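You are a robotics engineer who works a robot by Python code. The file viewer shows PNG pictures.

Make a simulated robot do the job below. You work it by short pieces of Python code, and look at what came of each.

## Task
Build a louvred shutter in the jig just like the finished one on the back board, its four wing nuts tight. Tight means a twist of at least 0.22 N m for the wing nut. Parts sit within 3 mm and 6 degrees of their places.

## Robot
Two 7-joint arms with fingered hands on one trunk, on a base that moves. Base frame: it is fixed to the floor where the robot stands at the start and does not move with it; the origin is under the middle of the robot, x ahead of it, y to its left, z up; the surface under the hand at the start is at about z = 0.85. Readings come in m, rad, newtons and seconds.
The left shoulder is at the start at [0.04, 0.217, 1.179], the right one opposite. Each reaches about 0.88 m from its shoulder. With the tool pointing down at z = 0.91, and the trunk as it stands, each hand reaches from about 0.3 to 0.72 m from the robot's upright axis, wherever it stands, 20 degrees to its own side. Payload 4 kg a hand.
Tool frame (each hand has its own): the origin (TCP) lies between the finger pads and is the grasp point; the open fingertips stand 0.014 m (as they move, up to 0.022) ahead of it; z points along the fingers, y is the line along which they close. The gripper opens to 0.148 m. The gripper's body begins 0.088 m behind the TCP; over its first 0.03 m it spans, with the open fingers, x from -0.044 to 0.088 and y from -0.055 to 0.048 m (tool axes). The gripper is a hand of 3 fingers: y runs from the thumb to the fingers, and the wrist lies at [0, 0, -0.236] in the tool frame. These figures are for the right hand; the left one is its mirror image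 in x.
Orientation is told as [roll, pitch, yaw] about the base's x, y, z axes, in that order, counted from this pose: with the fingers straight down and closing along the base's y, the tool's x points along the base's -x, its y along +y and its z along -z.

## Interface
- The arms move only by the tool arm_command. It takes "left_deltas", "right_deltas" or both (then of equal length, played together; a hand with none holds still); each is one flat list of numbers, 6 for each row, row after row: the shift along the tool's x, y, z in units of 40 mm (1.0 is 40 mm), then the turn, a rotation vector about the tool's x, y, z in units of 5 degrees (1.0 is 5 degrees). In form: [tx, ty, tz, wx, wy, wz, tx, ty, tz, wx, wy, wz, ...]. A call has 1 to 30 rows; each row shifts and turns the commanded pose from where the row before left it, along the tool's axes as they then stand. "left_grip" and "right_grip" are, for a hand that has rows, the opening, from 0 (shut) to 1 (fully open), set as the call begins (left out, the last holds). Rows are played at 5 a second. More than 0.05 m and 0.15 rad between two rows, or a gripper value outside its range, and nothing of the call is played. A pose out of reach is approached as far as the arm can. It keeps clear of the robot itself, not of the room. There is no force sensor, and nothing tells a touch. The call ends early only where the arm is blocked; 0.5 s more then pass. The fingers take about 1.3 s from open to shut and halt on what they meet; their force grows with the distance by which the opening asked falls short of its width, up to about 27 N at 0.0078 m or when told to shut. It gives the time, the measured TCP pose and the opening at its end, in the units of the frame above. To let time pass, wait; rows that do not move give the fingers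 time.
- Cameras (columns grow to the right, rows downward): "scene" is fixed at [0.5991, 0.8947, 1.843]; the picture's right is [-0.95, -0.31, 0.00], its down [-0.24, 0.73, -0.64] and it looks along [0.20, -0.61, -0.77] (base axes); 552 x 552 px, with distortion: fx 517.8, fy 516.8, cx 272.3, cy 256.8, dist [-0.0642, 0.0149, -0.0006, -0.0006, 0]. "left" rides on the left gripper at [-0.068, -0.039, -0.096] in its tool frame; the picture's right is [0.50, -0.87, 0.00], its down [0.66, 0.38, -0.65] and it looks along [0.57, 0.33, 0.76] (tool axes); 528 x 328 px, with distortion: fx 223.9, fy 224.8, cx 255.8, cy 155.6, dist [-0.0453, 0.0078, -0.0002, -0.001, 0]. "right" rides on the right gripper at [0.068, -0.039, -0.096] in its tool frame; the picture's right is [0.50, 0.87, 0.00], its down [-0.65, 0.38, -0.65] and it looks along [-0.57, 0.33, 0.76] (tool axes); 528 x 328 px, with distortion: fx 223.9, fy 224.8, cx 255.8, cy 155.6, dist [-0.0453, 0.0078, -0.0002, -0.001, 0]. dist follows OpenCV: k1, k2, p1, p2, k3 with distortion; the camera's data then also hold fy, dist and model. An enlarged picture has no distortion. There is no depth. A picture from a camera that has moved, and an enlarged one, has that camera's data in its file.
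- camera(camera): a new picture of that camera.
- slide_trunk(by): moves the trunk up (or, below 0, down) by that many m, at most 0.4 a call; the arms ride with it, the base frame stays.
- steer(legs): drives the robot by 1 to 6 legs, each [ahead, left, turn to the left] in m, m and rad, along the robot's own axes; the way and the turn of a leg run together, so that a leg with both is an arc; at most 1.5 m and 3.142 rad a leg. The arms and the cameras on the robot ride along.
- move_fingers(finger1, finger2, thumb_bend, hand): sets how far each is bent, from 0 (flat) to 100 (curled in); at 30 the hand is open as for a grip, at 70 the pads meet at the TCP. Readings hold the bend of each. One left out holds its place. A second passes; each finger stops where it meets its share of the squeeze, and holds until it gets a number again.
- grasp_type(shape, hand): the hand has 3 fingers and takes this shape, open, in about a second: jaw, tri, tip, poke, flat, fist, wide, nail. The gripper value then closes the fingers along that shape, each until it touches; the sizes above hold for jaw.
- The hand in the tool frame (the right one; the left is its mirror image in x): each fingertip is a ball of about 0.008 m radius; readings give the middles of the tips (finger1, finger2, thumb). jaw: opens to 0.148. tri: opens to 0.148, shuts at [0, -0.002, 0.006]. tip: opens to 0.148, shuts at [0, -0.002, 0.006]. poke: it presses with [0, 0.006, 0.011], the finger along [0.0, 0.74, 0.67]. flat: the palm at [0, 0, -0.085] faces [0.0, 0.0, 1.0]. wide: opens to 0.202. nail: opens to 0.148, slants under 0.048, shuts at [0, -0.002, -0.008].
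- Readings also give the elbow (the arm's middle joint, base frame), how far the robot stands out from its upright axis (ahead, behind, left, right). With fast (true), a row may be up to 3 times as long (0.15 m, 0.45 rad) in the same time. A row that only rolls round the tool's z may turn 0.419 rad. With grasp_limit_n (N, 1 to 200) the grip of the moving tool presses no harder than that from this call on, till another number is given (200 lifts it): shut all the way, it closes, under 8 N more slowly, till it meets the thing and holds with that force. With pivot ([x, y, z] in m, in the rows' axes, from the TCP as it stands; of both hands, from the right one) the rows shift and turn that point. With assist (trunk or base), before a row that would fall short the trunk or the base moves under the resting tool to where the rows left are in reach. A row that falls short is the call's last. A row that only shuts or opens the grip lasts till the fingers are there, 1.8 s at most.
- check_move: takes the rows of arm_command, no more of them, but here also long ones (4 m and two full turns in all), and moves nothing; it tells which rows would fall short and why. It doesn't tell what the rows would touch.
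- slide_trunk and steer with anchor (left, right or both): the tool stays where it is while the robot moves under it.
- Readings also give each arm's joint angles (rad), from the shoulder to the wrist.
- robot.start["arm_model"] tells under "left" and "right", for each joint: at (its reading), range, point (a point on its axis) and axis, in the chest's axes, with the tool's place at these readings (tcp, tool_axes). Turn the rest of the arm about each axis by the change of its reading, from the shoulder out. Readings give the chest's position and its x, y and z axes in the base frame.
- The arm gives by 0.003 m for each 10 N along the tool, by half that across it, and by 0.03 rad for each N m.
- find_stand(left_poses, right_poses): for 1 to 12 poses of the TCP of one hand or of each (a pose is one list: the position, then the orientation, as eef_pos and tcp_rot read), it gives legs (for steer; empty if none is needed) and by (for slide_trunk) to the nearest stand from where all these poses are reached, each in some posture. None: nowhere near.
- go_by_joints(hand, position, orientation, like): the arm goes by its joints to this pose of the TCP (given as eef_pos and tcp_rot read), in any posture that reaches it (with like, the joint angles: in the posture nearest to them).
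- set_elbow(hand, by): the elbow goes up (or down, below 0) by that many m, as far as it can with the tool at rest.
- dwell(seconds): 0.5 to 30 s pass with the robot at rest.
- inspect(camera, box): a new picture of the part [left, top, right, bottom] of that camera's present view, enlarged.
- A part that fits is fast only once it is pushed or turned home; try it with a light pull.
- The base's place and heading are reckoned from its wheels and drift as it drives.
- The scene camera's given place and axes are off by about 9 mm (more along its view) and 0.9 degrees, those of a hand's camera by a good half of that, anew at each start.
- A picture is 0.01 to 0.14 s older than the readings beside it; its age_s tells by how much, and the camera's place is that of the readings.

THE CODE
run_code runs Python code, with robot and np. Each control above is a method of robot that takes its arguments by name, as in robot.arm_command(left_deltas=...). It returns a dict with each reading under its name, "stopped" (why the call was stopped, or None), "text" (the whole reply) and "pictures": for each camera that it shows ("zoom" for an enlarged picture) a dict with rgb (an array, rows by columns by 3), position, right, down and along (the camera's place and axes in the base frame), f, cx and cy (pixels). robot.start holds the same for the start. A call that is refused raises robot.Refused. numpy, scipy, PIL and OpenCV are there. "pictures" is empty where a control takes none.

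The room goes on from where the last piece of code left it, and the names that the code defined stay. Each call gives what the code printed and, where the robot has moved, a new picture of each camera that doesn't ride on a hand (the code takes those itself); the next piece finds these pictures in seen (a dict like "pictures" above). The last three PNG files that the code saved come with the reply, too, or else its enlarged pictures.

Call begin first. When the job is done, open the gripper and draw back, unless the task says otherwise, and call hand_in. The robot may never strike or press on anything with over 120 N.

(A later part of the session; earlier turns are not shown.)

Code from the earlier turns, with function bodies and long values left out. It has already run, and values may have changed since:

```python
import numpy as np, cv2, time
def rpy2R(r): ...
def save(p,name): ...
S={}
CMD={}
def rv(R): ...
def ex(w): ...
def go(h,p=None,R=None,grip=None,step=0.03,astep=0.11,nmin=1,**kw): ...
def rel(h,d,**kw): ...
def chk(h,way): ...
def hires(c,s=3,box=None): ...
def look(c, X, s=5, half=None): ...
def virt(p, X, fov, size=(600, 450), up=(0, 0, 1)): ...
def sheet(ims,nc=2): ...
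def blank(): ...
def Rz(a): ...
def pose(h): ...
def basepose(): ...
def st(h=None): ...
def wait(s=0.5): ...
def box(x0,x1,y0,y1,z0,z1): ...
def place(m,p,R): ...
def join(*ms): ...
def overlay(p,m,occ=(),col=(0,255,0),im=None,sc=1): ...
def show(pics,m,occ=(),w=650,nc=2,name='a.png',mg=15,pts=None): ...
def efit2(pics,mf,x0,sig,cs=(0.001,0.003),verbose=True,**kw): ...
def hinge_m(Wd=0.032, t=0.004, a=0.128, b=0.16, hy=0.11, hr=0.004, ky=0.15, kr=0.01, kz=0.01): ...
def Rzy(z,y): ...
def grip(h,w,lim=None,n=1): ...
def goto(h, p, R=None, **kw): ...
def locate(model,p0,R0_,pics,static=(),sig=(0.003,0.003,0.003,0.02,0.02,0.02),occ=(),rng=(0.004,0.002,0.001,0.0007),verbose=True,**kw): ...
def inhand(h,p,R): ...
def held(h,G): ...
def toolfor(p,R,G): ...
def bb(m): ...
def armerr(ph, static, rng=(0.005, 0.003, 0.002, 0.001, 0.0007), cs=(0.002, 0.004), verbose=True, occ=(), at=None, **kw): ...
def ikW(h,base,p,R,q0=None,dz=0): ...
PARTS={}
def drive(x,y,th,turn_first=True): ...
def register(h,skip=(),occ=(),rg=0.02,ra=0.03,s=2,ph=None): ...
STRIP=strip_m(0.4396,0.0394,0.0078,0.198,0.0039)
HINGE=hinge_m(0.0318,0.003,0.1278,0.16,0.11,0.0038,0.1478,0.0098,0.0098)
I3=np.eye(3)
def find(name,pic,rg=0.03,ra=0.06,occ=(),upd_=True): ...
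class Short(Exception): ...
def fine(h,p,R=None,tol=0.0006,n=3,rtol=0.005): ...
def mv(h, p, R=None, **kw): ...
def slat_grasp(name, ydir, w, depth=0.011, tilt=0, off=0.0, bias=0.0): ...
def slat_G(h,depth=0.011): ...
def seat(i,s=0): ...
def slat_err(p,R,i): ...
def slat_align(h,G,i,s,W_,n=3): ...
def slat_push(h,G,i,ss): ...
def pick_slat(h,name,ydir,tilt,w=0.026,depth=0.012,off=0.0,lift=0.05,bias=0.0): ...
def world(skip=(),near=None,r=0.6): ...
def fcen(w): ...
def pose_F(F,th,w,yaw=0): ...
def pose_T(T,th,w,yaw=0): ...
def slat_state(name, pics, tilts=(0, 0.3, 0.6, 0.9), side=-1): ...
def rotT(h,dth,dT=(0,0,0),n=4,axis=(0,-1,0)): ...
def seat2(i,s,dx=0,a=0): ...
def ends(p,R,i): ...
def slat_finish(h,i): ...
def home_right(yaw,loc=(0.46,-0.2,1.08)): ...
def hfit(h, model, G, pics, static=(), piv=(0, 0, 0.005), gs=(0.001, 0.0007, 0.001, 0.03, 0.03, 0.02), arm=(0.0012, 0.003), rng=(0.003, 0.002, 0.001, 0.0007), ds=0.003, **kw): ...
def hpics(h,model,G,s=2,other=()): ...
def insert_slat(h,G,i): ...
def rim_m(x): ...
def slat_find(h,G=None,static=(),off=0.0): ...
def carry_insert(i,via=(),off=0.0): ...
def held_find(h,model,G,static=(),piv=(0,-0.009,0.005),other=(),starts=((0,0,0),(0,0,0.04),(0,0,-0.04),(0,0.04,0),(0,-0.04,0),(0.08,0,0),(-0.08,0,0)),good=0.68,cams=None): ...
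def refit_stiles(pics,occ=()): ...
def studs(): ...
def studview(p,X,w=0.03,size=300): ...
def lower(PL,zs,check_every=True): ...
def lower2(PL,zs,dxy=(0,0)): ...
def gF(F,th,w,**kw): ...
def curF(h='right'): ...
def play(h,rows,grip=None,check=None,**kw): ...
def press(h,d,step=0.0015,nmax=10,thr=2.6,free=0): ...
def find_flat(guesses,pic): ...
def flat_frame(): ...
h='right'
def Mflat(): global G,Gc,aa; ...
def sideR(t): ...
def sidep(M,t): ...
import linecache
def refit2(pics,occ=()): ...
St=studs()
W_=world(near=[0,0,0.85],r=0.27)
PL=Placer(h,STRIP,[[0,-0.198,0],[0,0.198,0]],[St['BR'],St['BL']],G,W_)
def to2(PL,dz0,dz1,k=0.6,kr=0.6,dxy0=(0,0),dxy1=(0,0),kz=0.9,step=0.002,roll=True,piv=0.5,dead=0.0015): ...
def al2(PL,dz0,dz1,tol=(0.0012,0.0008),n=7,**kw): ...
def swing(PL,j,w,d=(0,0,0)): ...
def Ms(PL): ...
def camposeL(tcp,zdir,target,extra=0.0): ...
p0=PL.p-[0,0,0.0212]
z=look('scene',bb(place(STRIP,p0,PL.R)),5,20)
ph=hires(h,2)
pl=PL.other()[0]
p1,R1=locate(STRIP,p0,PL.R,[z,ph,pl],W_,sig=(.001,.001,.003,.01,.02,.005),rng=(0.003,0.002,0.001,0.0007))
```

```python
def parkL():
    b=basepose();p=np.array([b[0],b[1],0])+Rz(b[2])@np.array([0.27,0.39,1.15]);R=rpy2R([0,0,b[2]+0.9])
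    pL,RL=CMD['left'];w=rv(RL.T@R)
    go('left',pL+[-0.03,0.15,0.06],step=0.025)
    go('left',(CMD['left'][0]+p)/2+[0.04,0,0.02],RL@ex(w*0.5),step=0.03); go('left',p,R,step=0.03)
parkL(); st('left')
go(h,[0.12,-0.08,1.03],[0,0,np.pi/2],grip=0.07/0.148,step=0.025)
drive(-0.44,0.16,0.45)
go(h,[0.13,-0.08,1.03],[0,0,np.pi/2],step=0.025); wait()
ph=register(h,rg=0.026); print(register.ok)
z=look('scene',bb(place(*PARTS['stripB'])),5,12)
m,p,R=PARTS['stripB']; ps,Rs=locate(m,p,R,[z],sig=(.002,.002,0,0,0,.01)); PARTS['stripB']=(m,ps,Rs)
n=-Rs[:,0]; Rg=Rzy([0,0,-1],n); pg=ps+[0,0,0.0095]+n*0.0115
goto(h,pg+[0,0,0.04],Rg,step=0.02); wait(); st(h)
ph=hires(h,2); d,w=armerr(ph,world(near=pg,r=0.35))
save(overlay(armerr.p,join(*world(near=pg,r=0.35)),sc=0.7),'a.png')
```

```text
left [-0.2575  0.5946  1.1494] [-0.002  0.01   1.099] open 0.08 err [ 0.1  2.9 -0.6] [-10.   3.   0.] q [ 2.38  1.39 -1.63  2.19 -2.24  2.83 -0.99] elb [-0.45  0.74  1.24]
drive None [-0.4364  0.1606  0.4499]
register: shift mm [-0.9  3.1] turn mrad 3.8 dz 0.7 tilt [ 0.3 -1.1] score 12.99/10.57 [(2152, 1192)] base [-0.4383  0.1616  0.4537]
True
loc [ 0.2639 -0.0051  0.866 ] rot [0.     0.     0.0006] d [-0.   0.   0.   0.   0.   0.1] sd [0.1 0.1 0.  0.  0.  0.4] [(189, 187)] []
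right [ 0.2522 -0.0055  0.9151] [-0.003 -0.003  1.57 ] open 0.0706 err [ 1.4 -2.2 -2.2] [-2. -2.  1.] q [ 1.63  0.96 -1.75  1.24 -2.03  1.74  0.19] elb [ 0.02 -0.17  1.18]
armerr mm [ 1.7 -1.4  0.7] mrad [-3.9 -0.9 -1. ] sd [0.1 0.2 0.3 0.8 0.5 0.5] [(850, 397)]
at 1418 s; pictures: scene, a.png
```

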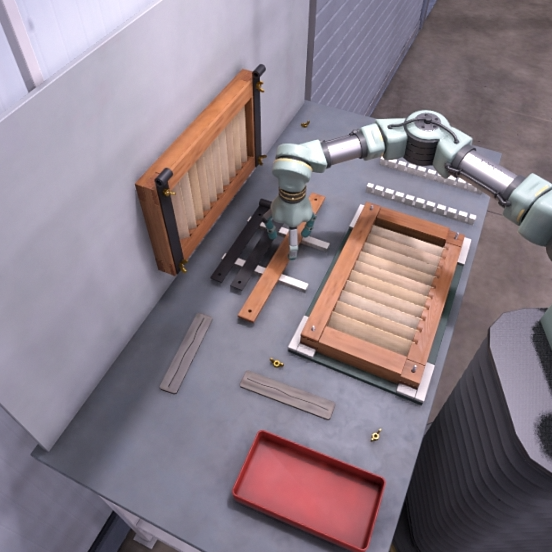

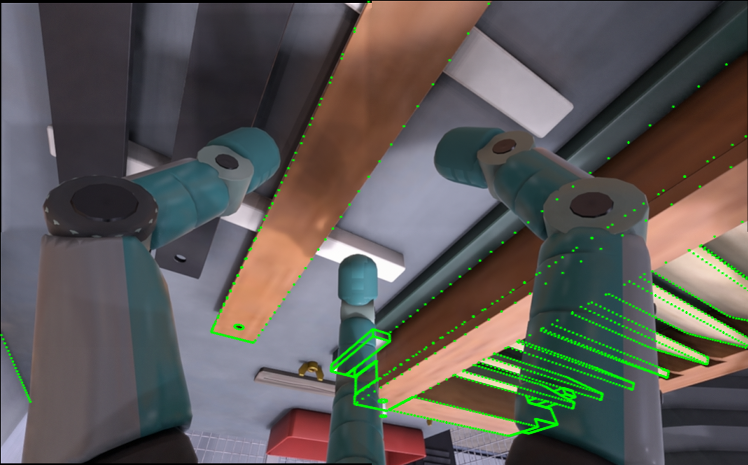

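```python
pq=pg-d*[1,1,0.5]
mv(h,pq+[0,0,0.016],step=0.008); fine(h,pq+[0,0,0.016],n=2); mv(h,pq,step=0.004); st(h)
grip(h,0,lim=9); wait(2.0); print(S['right_opening'],S['right_fingertips'])
G=inhand(h,ps+d*[-1,-1,0],Rs); del PARTS['stripB']
rel(h,[0,0,0.014],step=0.004); wait(); print(S['right_opening'],S['right_fingertips'])
G=held_find(h,STRIP,G,world(near=pg,r=0.3))
show(locate.pc,locate.m,w=600,pts=bb(place(STRIP,*held(h,G))),mg=50)
```

```text
right [ 0.2508 -0.003   0.8777] [-0.003 -0.003  1.57 ] open 0.0706 err [ 0.5 -1.1  0.3] [-2. -2.  1.] q [ 1.54  0.96 -1.73  1.24 -2.03  1.66  0.23] elb [ 0.02 -0.16  1.16]
0.0498 [[0.0195, 0.0163, 0.0044], [-0.0198, 0.0152, 0.005], [0.0005, -0.0346, 0.0057]]
0.0494 [[0.0195, 0.0163, 0.0044], [-0.0198, 0.0152, 0.005], [0.0005, -0.0346, 0.0057]]
held_find 0.88 [0.85, 0.91] p [ 0.2632 -0.0048  0.8799] rot [ 0.0012  0.0175 -0.0085] G [ 0.0012 -0.0118  0.01  ] arm [ 1.  -0.6  0.9 -0.9  1.6  0.4]
at 1427 s; pictures: scene, a.png
```

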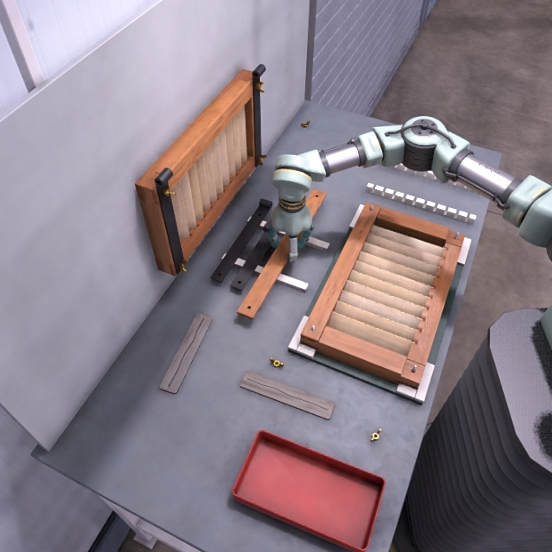

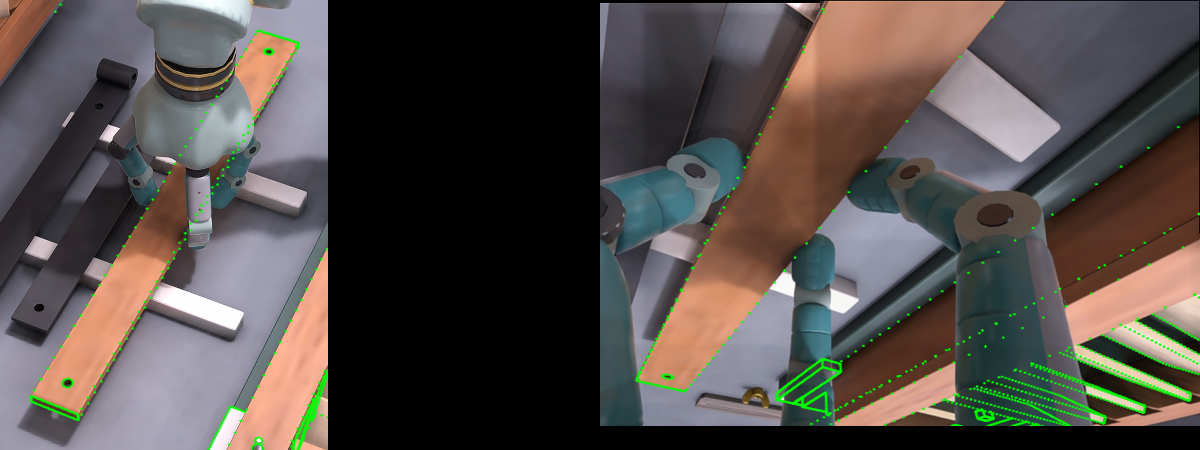

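```python
rel(h,[0,0,0.09],step=0.012); go(h,[0.14,0.02,1.0],step=0.02)
drive(-0.52,0.1,0.1)
go(h,[0.05,-0.08,1.0],[0,0,1.6],step=0.02,astep=0.07)
go(h,None,[0,0,3.1],astep=0.07); 
print(S["right joints allow a turn about the tool's z of"],S['right_joint angles'])
go(h,[0.0,-0.02,1.0],[0,0,4.4],astep=0.07,step=0.015); st(h); wait()
ph=register(h,occ=place(STRIP,*held(h,G))[1],rg=0.026); print(register.ok)
print(chk(h,[(np.array([-0.1,0,0.98]),rpy2R([0,0,4.712])),(np.array([-0.1,0,0.91]),rpy2R([0,0,4.712]))]), ikW(h,basepose(),np.array([-0.1,0,0.91]),rpy2R([0,0,4.712]),q0=S['right_joint angles']))
print(S['right_fingertips']); blank()
```

```text
drive None [-0.5247  0.1004  0.1057]
[4.712, -1.745] [1.869, 0.667, -1.873, 1.524, -1.883, 1.766, -1.162]
right [-0.0008 -0.0196  1.0012] [-0.003 -0.001 -1.881] open 0.0489 err [-0.8  0.4  1.2] [-0.  3.  2.] q [ 1.92  0.6  -1.91  1.72 -1.81  1.68 -2.19] elb [-0.14 -0.26  1.28]
register: shift mm [ 2.9 -1.4] turn mrad -2.4 dz 0.4 tilt [0.8 1.4] score 7.92/5.65 [(685, 401)] base [-0.5217  0.1003  0.1033]
True
every row is in reach
right fingertips at the last pose, as now bent (base frame): [[0.507, 0.185, 0.908], [0.503, 0.146, 0.907], [0.454, 0.169, 0.905]] (array([ 1.7638,  0.6085, -1.9511,  2.1072, -1.9994,  1.4954, -2.0052]), 4.943487833159198e-06, array([-0.1302, -0.2645,  1.2307]))
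[[0.0199, 0.015, 0.0026], [-0.019, 0.0146, 0.004], [-0.0005, -0.0367, 0.0061]]
at 1446 s; pictures: scene, z.png
```

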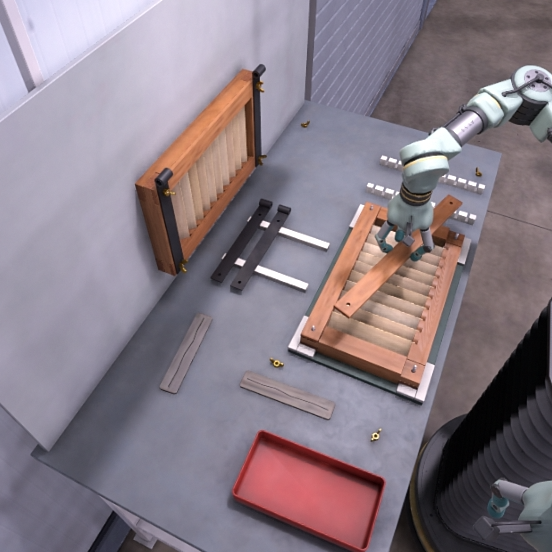

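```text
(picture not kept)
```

```python
W_=world(near=[0,0,0.85],r=0.27)
G=held_find(h,STRIP,G,W_)
St=studs(); St['AL']=St['AL']+[0.0004,0,0]; St['AR']=St['AR']+[0.0005,0,0]
PL=Placer(h,STRIP,[[0,-0.198,0],[0,0.198,0]],[St['AL'],St['AR']],G,W_)
go(h,*toolfor(PL.p+[0,0,0.04],PL.R,G),step=0.015,astep=0.07); goto(h,*toolfor(PL.p+[0,0,0.014],PL.R,G),step=0.008); st(h); wait()
PL.G=held_find(h,STRIP,G,W_); PL.Gc=hfit.Gcam; PL.a=hfit.x[6:12]; print(PL.txt()); PL.show()
```

```text
held_find 0.94 [0.92, 0.95] p [-0.0087 -0.0169  0.9929] rot [-0.057  -0.0047  2.8264] G [ 0.0006 -0.0115  0.0085] arm [-0.1  0.2  0.3  0.1  1.   0.2]
right [-0.0978 -0.0006  0.941 ] [-0.045 -0.009 -1.572] open 0.0489 err [-0.9 -1.9  1. ] [ 1.  3. -2.] q [ 1.82  0.62 -1.91  2.08 -1.9   1.57 -2.09] elb [-0.13 -0.27  1.25]
held_find 0.77 [0.56, 0.92] p [-0.11   -0.0002  0.9304] rot [ 0.0125 -0.0005  3.1358] G [ 0.0003 -0.0118  0.0115] arm [-2.5  0.1 -0.6  2.1 -2.8 -0.4]
holes mm [[1.0, -0.2, 11.6], [-1.1, -0.2, 11.5]] roll -8
at 1451 s; pictures: scene, a.png
```

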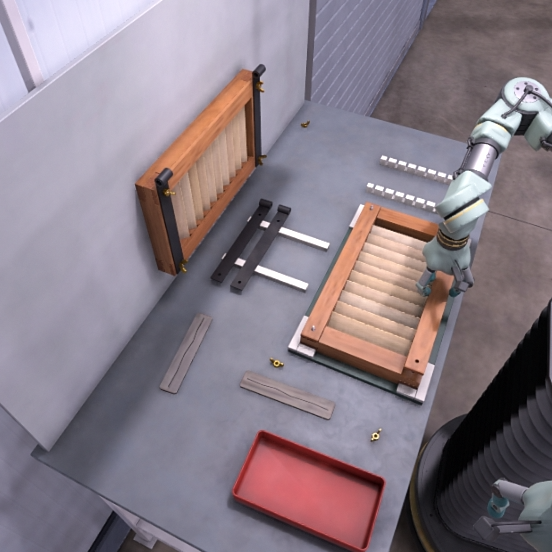

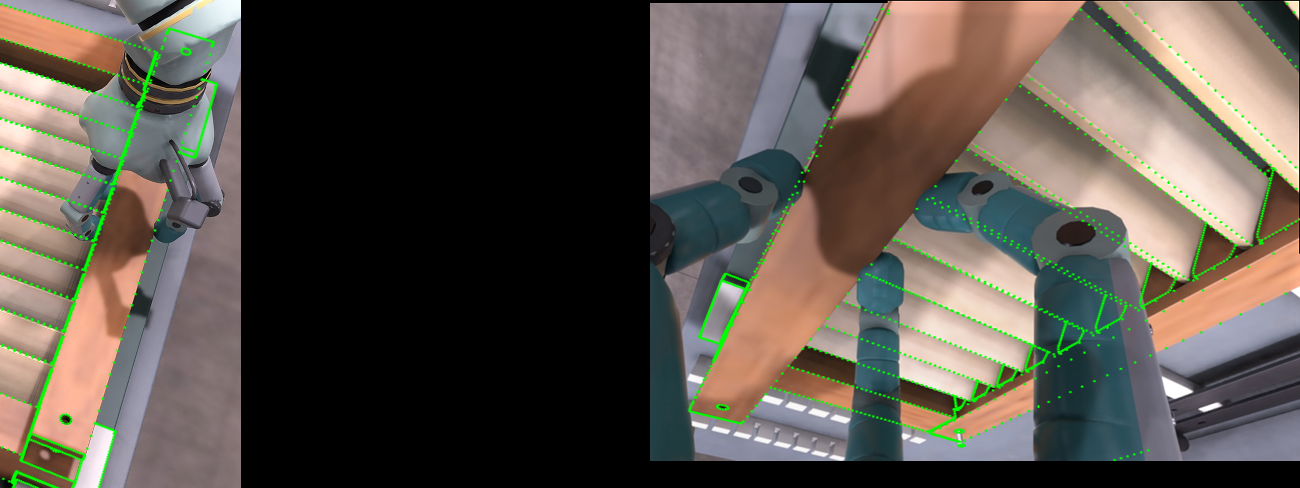

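```python
def al2(PL,dz0,dz1,tol=(0.0012,0.0008),n=7,**kw):
    for i in range(n):
        e=PL.e();r=np.linalg.norm(e[:,:2],axis=1)
        if r[0]<tol[0] and r[1]<tol[1] and abs(e[0,2]-dz0)<0.0022 and abs(e[1,2]-dz1)<0.0022: return True
        to2(PL,dz0,dz1,k=0.8 if i==0 else 0.5,kr=0.8 if i==0 else 0.5,kz=0.9 if i==0 else 0.6,**kw); Ms(PL)
    return False
Ms(PL); print(PL.Gc[0],S['right_fingertips'])
ok=al2(PL,0.003,0.006,tol=(0.0008,0.0011)); print(ok,PL.Gc[0])
if ok:
    to2(PL,-0.0035,0.002,k=0.4,kr=0.4); Ms(PL)
save(sheet([virt(look('scene',St['AL'],6,25),St['AL'],0.06,(500,500)),virt(look(h,St['AR'],6,30),St['AR'],0.06,(500,500))]),'a.png')
```

```text
meas holes mm [[1.0, -0.3, 11.4], [-1.1, -0.3, 11.4]] roll -8 [0.58, 0.91] z-err 1.5
[ 0.     -0.0094  0.0111] [[0.0194, 0.0149, 0.0038], [-0.019, 0.0146, 0.004], [-0.0005, -0.0367, 0.0061]]
  meas holes mm [[-0.1, 0.3, 3.2], [1.4, 0.3, 7.0]] roll -5 [0.61, 0.91] z-err 1.0
  meas holes mm [[0.5, 0.1, 3.1], [1.9, 0.1, 6.8]] roll -5 [0.59, 0.95] z-err 1.6
  meas holes mm [[-0.5, 0.3, 3.1], [1.0, 0.3, 6.6]] roll -5 [0.62, 0.98] z-err 1.9
True [-0.0009 -0.0101  0.0102]
  meas holes mm [[0.2, 1.0, -0.6], [-0.2, 1.0, 2.5]] roll -5 [0.57, 0.97] z-err 0.9
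at 1457 s; pictures: scene, a.png
```

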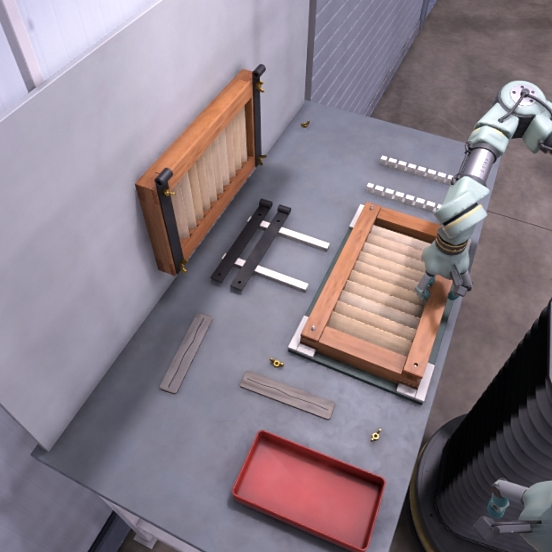

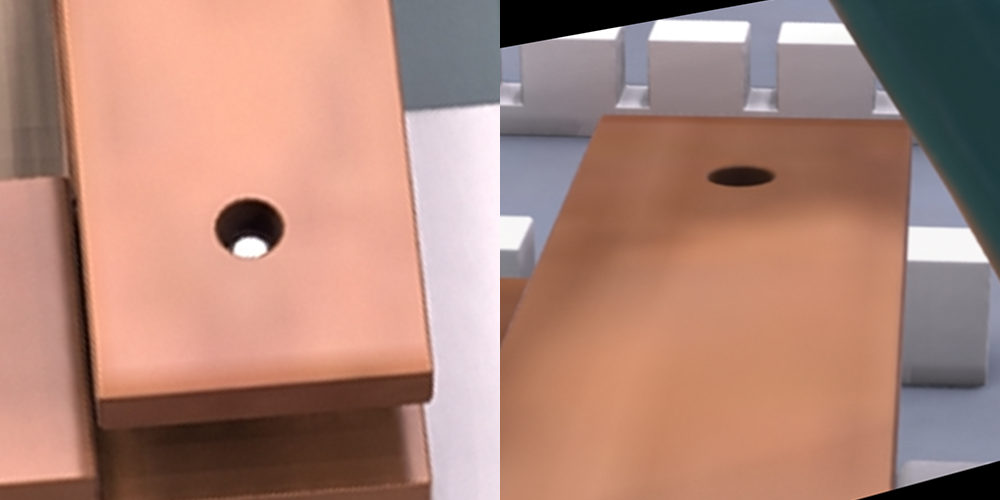

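```python
for dz0,dz1 in((-0.006,-0.003),(-0.009,-0.008)):
    to2(PL,dz0,dz1,k=0.5,kr=0.4,kz=1.0); e=Ms(PL)
    if e[0,2]>dz0+0.003 or e[1,2]>dz1+0.003: break
print(PL.Gc[0],S['right_fingertips'])
save(sheet([virt(look('scene',St['AL'],6,25),St['AL'],0.06,(500,500)),virt(look(h,St['AR'],6,30),St['AR'],0.06,(500,500))]),'a.png')
```

```text
meas holes mm [[0.8, -0.2, -6.1], [-0.8, -0.2, -3.4]] roll -1 [0.63, 0.96] z-err 2.5
  meas holes mm [[0.8, 0.8, -8.8], [0.6, 0.9, -6.6]] roll -3 [0.6, 0.97] z-err 1.8
[ 0.0001 -0.0113  0.0107] [[0.0194, 0.0149, 0.0038], [-0.019, 0.0146, 0.004], [-0.0005, -0.0367, 0.0061]]
at 1460 s; pictures: scene, a.png
```

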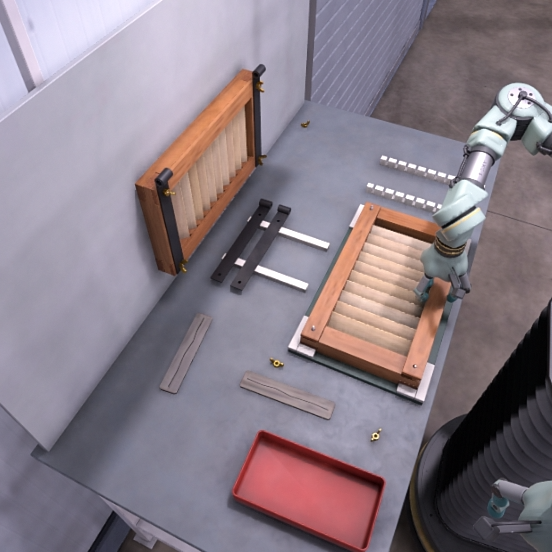

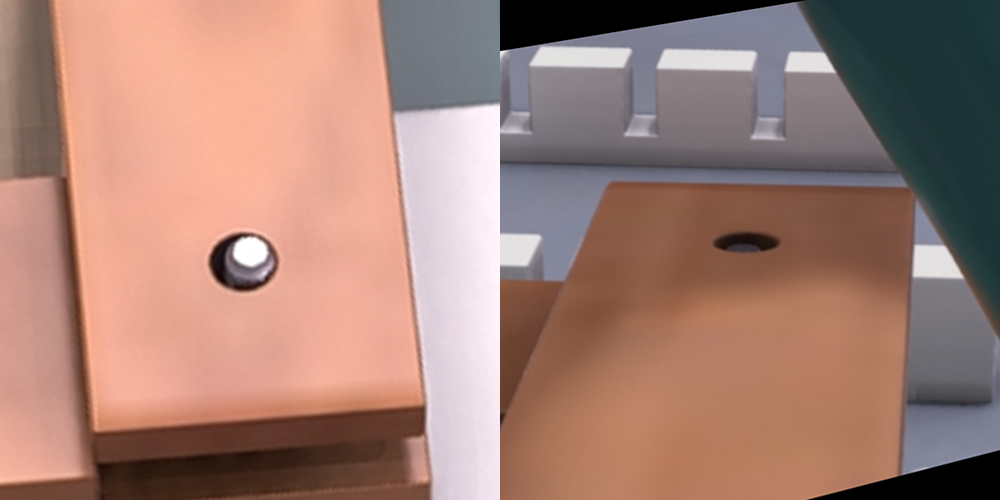

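```python
for dz in(-0.012,-0.017):
    to2(PL,dz,dz,k=0.7,kr=0.5,kz=1.0,dxy0=(-0.0006,0),dxy1=(-0.0006,0)); e=Ms(PL)
    if e[:,2].max()>dz+0.0035: break
print(PL.Gc[0],S['right_fingertips'])
save(sheet([virt(look('scene',St['AL'],6,25),St['AL'],0.06,(500,500)),virt(look(h,St['AR'],6,30),St['AR'],0.06,(500,500))]),'a.png')
```

```text
meas holes mm [[-0.9, 0.5, -12.6], [-0.2, 0.5, -11.1]] roll -5 [0.57, 0.94] z-err 1.3
  meas holes mm [[-0.9, -0.9, -18.3], [-1.0, -0.9, -16.0]] roll -4 [0.61, 0.96] z-err 1.9
[-0.0009 -0.0102  0.0093] [[0.0194, 0.0149, 0.0038], [-0.019, 0.0146, 0.004], [-0.0005, -0.0367, 0.0061]]
at 1463 s; pictures: scene, a.png
```

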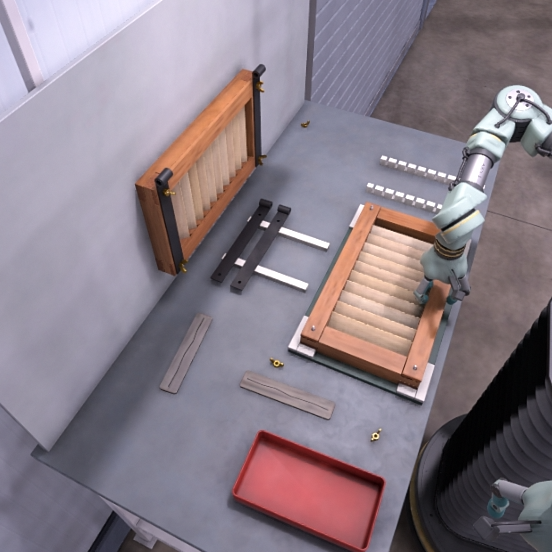

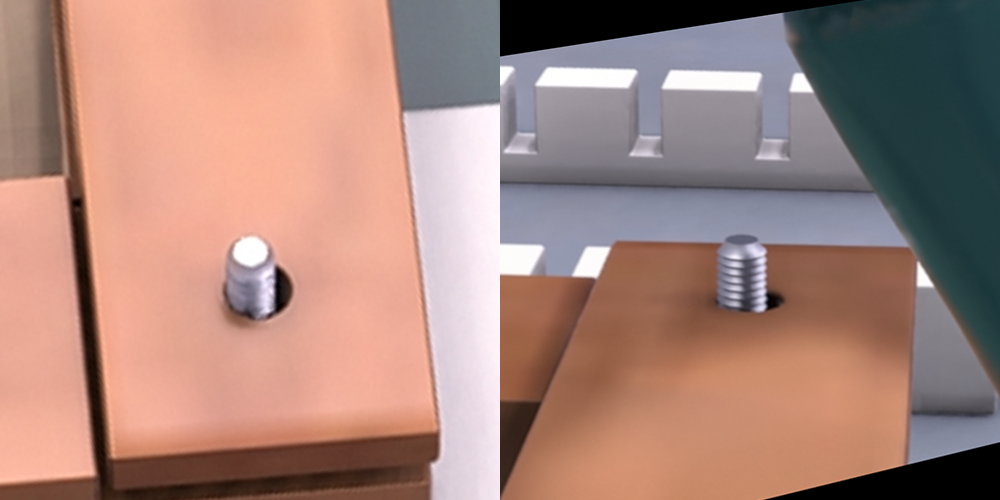

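```python
grip(h,0.056); rel(h,[0,0,0.02],step=0.005); rel(h,[0.0,0,0.06],step=0.02)
go(h,[0.03,-0.12,1.03],[0,0,3.3],step=0.025); wait()
p0=PL.p-[0,0,0.0212]
z=look('scene',bb(place(STRIP,p0,PL.R)),5,20); ph=hires(h,2)
p1,R1=locate(STRIP,p0,PL.R,[z,ph],W_,sig=(.001,.001,.003,.01,.02,.005),rng=(0.003,0.002,0.001,0.0007)); PARTS['capA']=(STRIP,p1,R1)
show(locate.pc,locate.m,w=600,nc=2,pts=bb(place(STRIP,p1,R1)),mg=40)
print(bb(HINGE).min(0),bb(HINGE).max(0),[(v.min(0).round(4),v.max(0).round(4)) for v in HINGE[1]])
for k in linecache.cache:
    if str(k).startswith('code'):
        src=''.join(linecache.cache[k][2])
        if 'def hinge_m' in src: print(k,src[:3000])
```

```text
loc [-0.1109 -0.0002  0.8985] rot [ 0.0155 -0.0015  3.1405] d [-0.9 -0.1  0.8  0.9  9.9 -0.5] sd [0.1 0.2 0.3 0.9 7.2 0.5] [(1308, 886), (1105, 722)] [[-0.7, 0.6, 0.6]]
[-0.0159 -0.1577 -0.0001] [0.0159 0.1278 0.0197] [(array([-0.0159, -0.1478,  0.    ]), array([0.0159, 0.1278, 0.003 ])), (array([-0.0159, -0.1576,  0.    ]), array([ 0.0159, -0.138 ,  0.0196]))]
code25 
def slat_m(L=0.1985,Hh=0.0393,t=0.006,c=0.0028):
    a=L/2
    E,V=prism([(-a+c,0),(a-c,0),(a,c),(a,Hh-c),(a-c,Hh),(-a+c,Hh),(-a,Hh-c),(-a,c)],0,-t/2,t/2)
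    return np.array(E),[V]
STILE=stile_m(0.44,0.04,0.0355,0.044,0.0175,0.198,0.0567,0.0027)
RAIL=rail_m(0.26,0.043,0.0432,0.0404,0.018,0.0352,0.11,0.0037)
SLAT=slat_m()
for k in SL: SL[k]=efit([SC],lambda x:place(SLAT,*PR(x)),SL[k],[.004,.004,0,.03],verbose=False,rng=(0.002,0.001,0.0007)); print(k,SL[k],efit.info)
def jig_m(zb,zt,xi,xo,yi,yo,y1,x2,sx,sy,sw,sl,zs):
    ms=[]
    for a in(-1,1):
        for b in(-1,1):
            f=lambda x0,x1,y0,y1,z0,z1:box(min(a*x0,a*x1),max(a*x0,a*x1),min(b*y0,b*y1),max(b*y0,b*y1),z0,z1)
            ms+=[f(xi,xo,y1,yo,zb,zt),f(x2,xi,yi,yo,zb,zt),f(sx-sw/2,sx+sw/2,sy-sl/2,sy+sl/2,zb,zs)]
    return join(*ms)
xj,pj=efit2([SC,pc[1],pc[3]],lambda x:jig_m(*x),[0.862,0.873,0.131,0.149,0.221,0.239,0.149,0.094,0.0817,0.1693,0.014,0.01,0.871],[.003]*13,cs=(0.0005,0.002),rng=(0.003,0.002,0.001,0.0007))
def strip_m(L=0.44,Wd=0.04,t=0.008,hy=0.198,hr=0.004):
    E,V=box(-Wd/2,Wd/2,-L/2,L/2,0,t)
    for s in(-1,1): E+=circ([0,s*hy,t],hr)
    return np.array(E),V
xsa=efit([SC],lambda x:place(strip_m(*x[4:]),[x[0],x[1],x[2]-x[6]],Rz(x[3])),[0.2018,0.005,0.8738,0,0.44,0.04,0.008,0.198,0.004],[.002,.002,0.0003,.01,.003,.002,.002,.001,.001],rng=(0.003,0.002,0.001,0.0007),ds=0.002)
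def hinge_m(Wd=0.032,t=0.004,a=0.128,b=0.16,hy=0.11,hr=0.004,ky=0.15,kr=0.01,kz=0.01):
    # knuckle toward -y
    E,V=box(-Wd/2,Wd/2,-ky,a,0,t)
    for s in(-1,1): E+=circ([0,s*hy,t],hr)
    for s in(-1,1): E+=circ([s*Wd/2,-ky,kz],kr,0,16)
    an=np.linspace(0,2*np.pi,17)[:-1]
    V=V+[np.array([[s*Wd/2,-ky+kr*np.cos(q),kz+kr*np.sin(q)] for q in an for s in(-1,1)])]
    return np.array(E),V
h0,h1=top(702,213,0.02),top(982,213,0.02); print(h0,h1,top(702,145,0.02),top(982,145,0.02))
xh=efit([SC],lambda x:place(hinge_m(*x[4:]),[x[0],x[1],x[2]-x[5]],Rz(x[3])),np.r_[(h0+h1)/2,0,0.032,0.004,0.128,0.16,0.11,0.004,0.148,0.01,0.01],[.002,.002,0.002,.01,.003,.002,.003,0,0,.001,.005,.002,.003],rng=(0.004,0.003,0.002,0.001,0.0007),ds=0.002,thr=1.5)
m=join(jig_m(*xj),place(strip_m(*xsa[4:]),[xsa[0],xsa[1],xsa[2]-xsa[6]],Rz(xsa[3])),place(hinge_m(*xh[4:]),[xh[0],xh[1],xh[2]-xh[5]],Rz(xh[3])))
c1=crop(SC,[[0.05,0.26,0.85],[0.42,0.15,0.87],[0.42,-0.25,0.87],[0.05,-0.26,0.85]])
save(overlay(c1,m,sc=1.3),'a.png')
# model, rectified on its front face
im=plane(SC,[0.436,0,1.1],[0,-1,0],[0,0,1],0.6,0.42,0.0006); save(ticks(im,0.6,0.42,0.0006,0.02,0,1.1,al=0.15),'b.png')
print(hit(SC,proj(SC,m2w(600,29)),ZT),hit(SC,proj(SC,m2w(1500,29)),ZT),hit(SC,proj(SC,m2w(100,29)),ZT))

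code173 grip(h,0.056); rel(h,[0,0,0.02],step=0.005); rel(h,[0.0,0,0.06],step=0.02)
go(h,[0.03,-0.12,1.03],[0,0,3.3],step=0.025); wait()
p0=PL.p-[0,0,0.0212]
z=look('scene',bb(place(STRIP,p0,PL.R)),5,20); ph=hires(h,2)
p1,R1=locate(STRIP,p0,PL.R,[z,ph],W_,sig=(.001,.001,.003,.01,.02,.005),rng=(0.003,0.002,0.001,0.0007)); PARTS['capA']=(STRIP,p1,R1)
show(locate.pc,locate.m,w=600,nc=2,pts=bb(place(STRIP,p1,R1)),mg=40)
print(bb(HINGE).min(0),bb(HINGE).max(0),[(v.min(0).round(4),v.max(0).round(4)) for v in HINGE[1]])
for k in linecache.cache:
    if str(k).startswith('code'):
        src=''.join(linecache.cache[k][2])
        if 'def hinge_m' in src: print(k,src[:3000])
at 1470 s; pictures: scene, a.png
```

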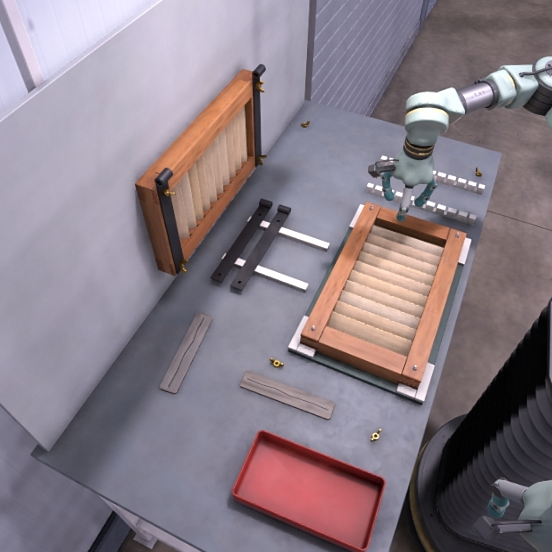

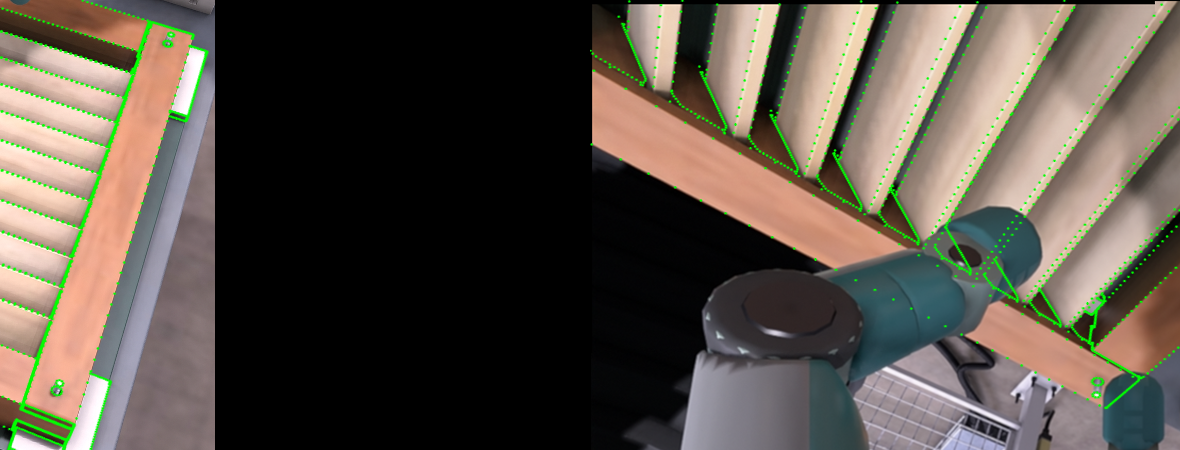

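```python
go(h,[0.0,-0.2,1.06],[0,0,2.0],step=0.025); go(h,[-0.02,-0.25,1.06],[0,0,0.9],step=0.025,grip=0.06/0.148)
drive(-0.43,0.2,0.85)
go(h,[0.2,0.0,1.05],[0,0,np.pi/2],step=0.025); wait(); st(h)
ph=register(h,rg=0.026); print(register.ok)
go(h,[0.28,-0.03,1.0],[0,0,np.pi/2],step=0.02); wait()
ph=hires(h,3)
HG={'h1':(np.array([0.3238,0.018,0.867]),I3),'h2':(np.array([0.3773,0.018,0.867]),I3)}
save(overlay(ph,join(*[place(HINGE,*v) for v in HG.values()],*world(near=[0.2,0,0.85],r=0.3)),sc=0.8),'a.png')
save(look('scene',[[0.43,0.25,0.92],[0.43,-0.25,1.25],[0.43,0.25,1.25],[0.43,-0.25,0.92]],4,10),'b.png')
```

```text
drive None [-0.4257  0.1996  0.8233]
right [ 0.202  -0.0014  1.0486] [-0.002 -0.001  1.574] open 0.0583 err [ 2.  -1.4 -1.4] [ 1. -2.  3.] q [ 2.14  1.73 -1.68  1.78 -2.74  2.73 -0.3 ] elb [ 0.02 -0.18  1.16]
register: shift mm [-1.9  2.7] turn mrad 3.6 dz 0.4 tilt [-0.   0.5] score 10.96/9.67 [(1649, 869)] base [-0.4284  0.1999  0.8269]
True
at 1487 s; pictures: scene, a.png, b.png
```

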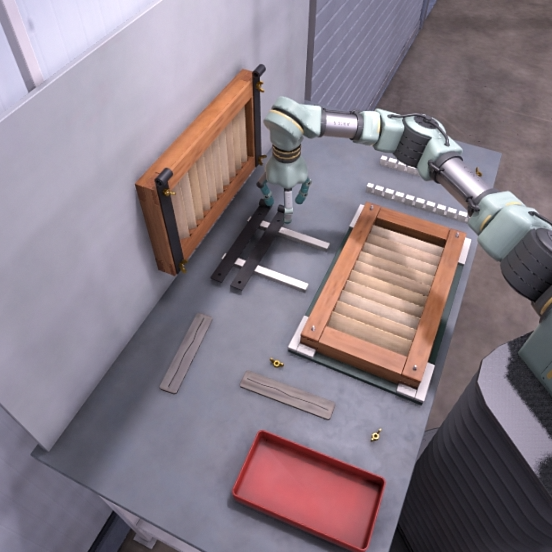

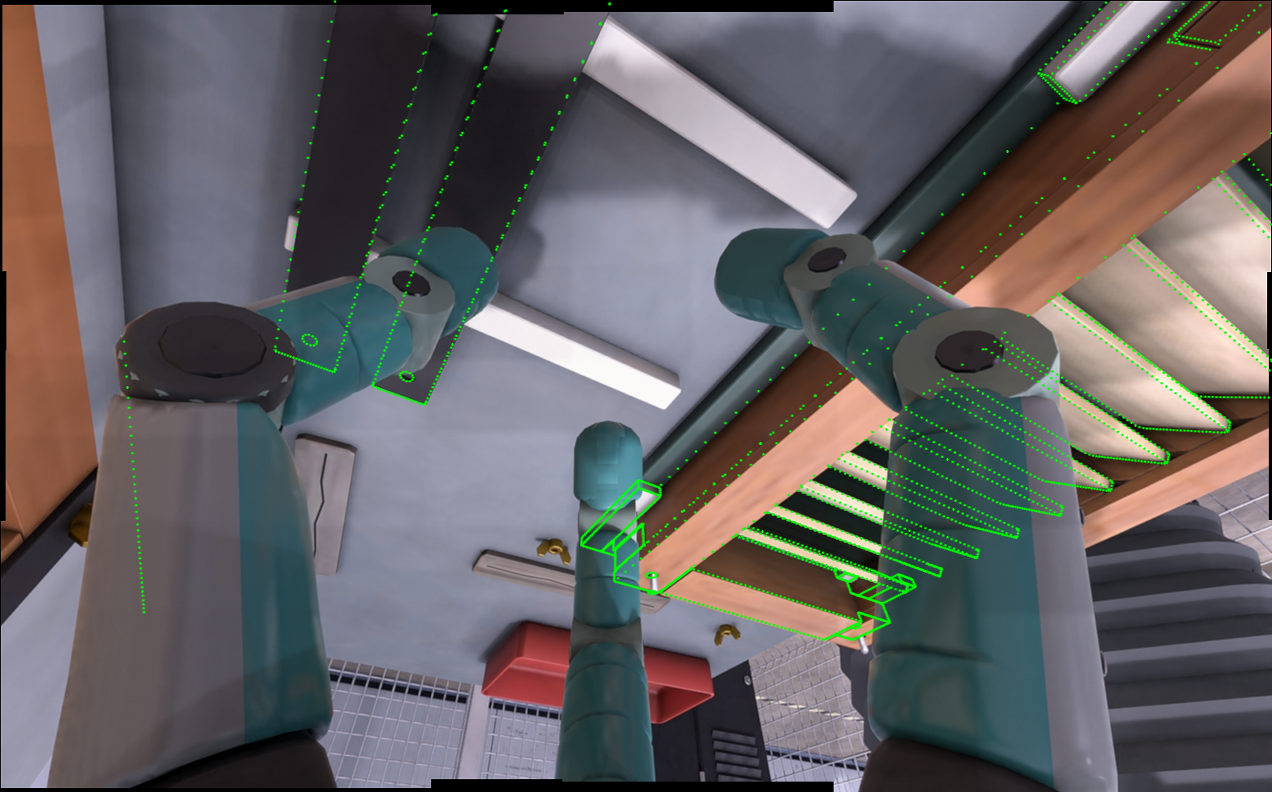

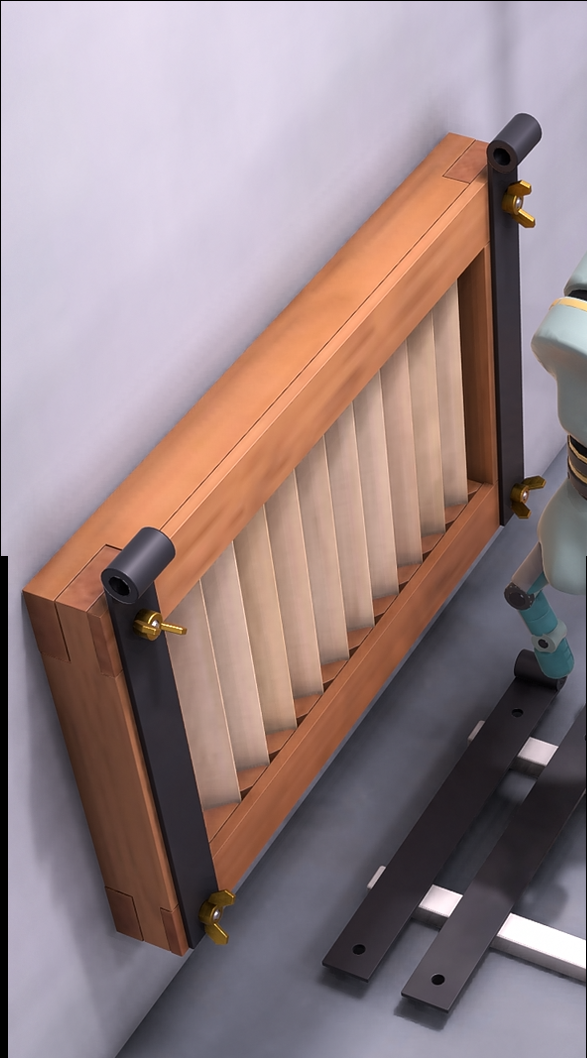

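```python
go(h,[0.2,-0.16,1.0],[0,0,0.6],step=0.025,grip=0.1/0.148); wait(); st(h)
zs=look('scene',[[0.42,0.16,0.87],[0.17,0.1,0.85],[0.42,-0.16,0.89],[0.29,-0.16,0.89]],6,8); pa=hires(h,3)
go(h,[0.27,-0.10,0.97],[0,0,0.0],step=0.025); wait(); st(h); pb=hires(h,3)
def mfh(x):
    m=hinge_m(x[7],x[8],x[9],0.16,x[10],x[11],x[12],x[13],x[14])
    return join(place(m,[x[0],x[1],x[6]],Rz(x[2])),place(m,[x[3],x[4],x[6]],Rz(x[5])),box(x[15],x[16],x[17]-x[19],x[17]+x[19],0.85,x[6]),box(x[15],x[16],x[18]-x[19],x[18]+x[19],0.85,x[6]))
x0=[0.3238,0.018,0,0.3773,0.018,0,0.866,0.0318,0.003,0.1278,0.11,0.0038,0.1478,0.0098,0.0098,0.168,0.40,-0.07,0.07,0.008]
sg=[.002,.002,.005,.002,.002,.005,.001,.001,.001,.002,.001,.0005,.002,.001,.001,.004,.004,.003,.003,.001]
xh,pcs=efit2([zs,pa,pb],mfh,x0,sg,rng=(0.004,0.003,0.002,0.001,0.0007),ds=0.002,thr=1.5)
show(pcs,mfh(xh),w=620,nc=3,pts=bb(mfh(xh)),mg=20)
```

```text
right [ 0.2009 -0.1587  1.0001] [ 0.004 -0.003  0.603] open 0.0994 err [0.9 1.3 0.1] [ 5. -0.  3.] q [ 1.73  1.99 -1.47  1.56 -2.46  2.28  0.53] elb [-0.06 -0.24  1.17]
right [ 0.2697 -0.0995  0.9688] [-0.001  0.004  0.002] open 0.0994 err [-0.3  0.5 -1.2] [-1.  4.  2.] q [ 1.91  1.76 -1.75  1.35 -2.4   2.12  1.26] elb [ 0.01 -0.19  1.17]
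fit [ 0.3247  0.0166  0.0006  0.3787  0.0165  0.001   0.8634  0.0318  0.0044  0.1279  0.11    0.0038  0.1483  0.0098  0.0111  0.1681  0.3987 -0.0716  0.0689
  0.0099] sd [0.1 0.2 0.7 0.1 0.2 0.7 0.2 0.1 0.1 0.2 0.1 0.1 0.2 0.1 0.2 0.5 0.2 0.1 0.1 0.1] [(603, 457), (563, 379), (553, 412)] cams [[-0.0, 0.0, -1.0, -1.3, 0.7, -0.4], [-0.4, -0.6, -0.4, -2.0, 1.5, -1.6]]
at 1492 s; pictures: scene, a.png
```

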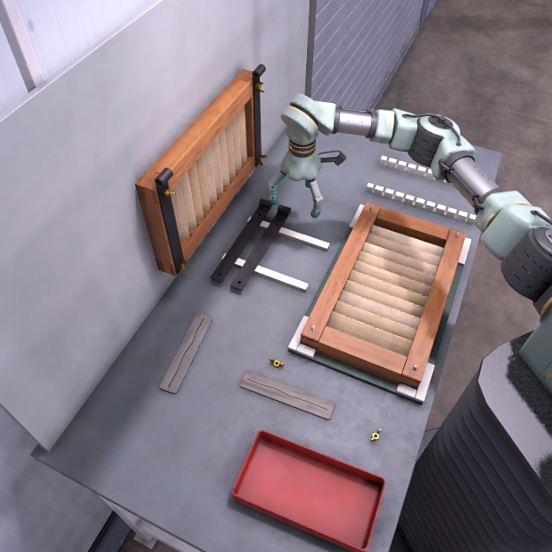

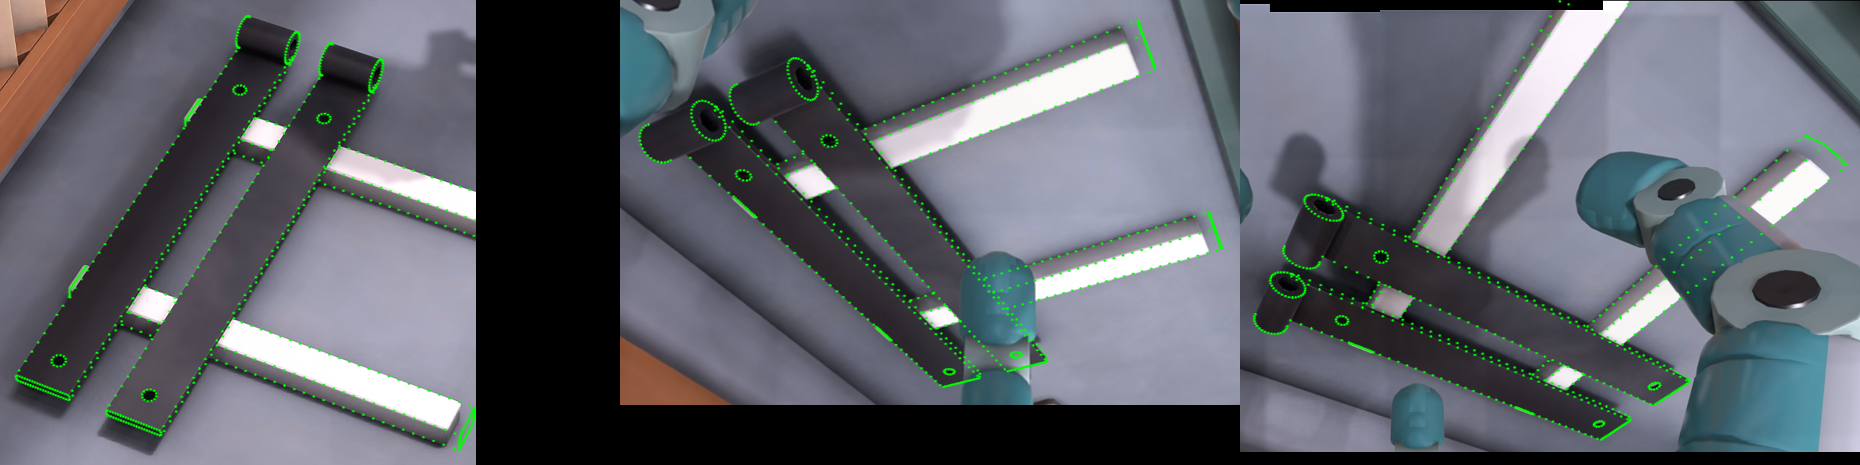

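```python
Wn=world(near=[0.1,0,0.85],r=0.25); stat=join(*Wn)
go(h,[0.29,-0.02,0.97],[0,0,1.3],step=0.025,grip=0.06/0.148); wait(); pc_=hires(h,3)
xh[15]=0.175
x2,pcs=efit2([zs,pa,pb,pc_],lambda x:join(mfh(x),stat),xh,sg,rng=(0.003,0.002,0.001,0.0007),ds=0.003,thr=1.5,cs=(0.0007,0.002))
xh=x2
HINGE=hinge_m(0.0318,0.004,xh[9],0.16,0.11,0.0038,xh[12],xh[13],xh[14]+(0.004-xh[8]))
zt_=xh[6]+xh[8]
PARTS['h1']=(HINGE,np.array([xh[0],xh[1],zt_-0.004]),Rz(xh[2])); PARTS['h2']=(HINGE,np.array([xh[3],xh[4],zt_-0.004]),Rz(xh[5]))
PARTS['rack']=(join(box(xh[15],xh[16],xh[17]-xh[19],xh[17]+xh[19],0.85,xh[6]),box(xh[15],xh[16],xh[18]-xh[19],xh[18]+xh[19],0.85,xh[6])),np.zeros(3),I3)
def hover_hinge(name):
    global pg,Rg,ps,Rs,d
    _,ps,Rs=PARTS[name]
    n=-Rs[:,0]; Rg=Rzy([0,0,-1],n); pg=ps+Rs@[0,-0.032,0.002+0.0045]+n*0.0115
    goto(h,pg+[0,0,0.035],Rg,step=0.02,grip=0.0615/0.148); wait(); st(h); print(S['right_fingertips'])
    ph=hires(h,2); Wl=world(near=pg,r=0.4); d,w=armerr(ph,Wl,thr=1.5)
    save(overlay(armerr.p,join(*Wl),sc=0.8),'a.png')
hover_hinge('h1')
```

```text
fit [ 0.3239  0.0179  0.0008  0.3778  0.0178  0.0008  0.865   0.0318  0.0047  0.1278  0.1099  0.0039  0.148   0.0098  0.0114  0.1752  0.3981 -0.0701  0.07
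  0.0099] sd [0.1 0.1 0.6 0.1 0.1 0.6 0.1 0.1 0.1 0.2 0.1 0.1 0.2 0.1 0.2 0.1 0.2 0.1 0.1 0. ] [(567, 398), (1705, 1038), (561, 427), (1387, 928)] cams [[-0.2, 1.5, -0.2, -0.0, 0.1, 0.4], [-0.5, 0.4, 0.5, -0.0, 1.5, 0.1], [0.7, 0.8, 0.2, 1.8, -1.0, 0.3]]
right [ 0.3125 -0.0151  0.9071] [0.003 0.002 1.575] open 0.0607 err [ 0.1 -0.5 -1. ] [-5.  6.  6.] q [ 1.64  1.54 -1.78  1.24 -2.05  1.73 -0.  ] elb [ 0.06 -0.13  1.18]
[[0.0329, 0.0191, 0.0062], [-0.0331, 0.0181, 0.006], [0.0001, -0.0396, 0.0061]]
armerr mm [-0.3  0.4  0.4] mrad [ 0.8 -0.5 -0.7] sd [0.1 0.2 0.3 0.8 0.5 0.5] [(1014, 529)]
at 1499 s; pictures: scene, a.png
```

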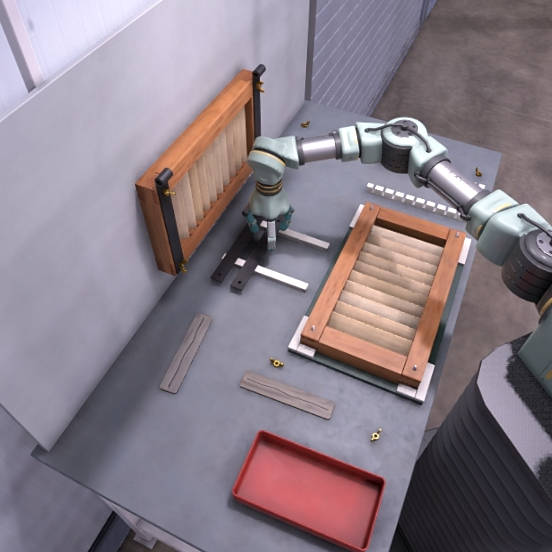

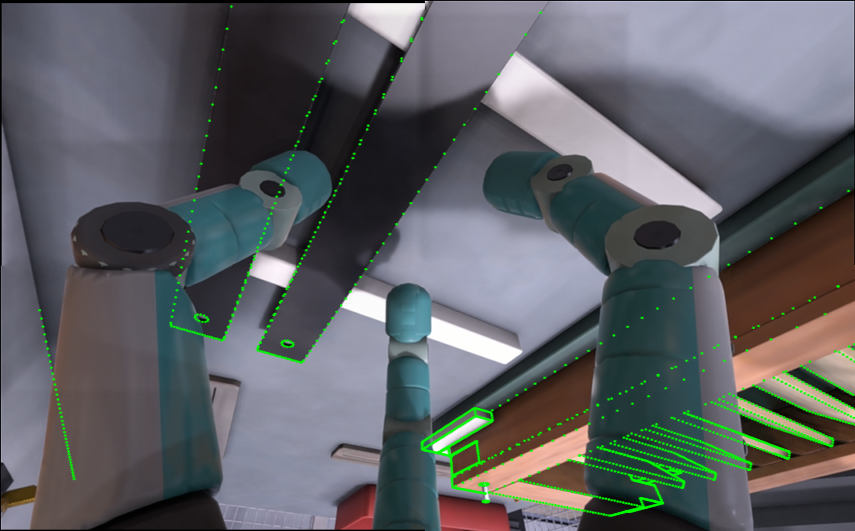

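```python
pq=pg-d*[1,1,0.7]+[-0.001,0.0005,0]
mv(h,pq+[0,0,0.015],step=0.008); fine(h,pq+[0,0,0.015],n=2); mv(h,pq,step=0.004); st(h)
if abs(pose(h)[0][2]-pq[2])>0.001: fine(h,pq,n=1); st(h)
z1=look('scene',pg,6,30)
grip(h,0,lim=11); wait(2.0); print(S['right_opening'],S['right_fingertips'])
G=inhand(h,ps+d*[-1,-1,-0.7],Rs); del PARTS['h1']
rel(h,[0,0,0.008],step=0.002); wait(); print(S['right_opening'],S['right_fingertips']); st(h)
G=held_find(h,HINGE,G,world(near=pg,r=0.4))
show(locate.pc,locate.m,w=600,pts=bb(place(HINGE,*held(h,G))),mg=50); save(z1,'b.png')
```

```text
right [ 0.3104 -0.0103  0.8712] [-0.003  0.003  1.574] open 0.0607 err [-0.8  1.7  0.4] [-6. -0.  5.] q [ 1.55  1.52 -1.81  1.24 -1.95  1.57  0.07] elb [ 0.06 -0.12  1.17]
0.0152 [[0.0066, -0.0046, 0.0056], [-0.0035, -0.0038, 0.0067], [0.0005, -0.021, 0.0031]]
0.0111 [[0.0059, -0.0036, 0.0066], [-0.0055, -0.0043, 0.0072], [0.0009, -0.021, 0.0033]]
right [ 0.3117 -0.012   0.8775] [-0.001  0.003  1.574] open 0.0111 err [ 0.5  0.1 -1.3] [-6.  2.  5.] q [ 1.56  1.52 -1.8   1.24 -1.96  1.59  0.06] elb [ 0.06 -0.13  1.17]
held_find 0.28 [0.17, 0.4] p [0.3231 0.0182 0.879 ] rot [0.016  0.0604 0.0164] G [-0.0302 -0.0115 -0.0016] arm [ 0.1  0.3 -0.5  1.8  0.8  2.1]
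at 1508 s; pictures: scene, a.png, b.png
```

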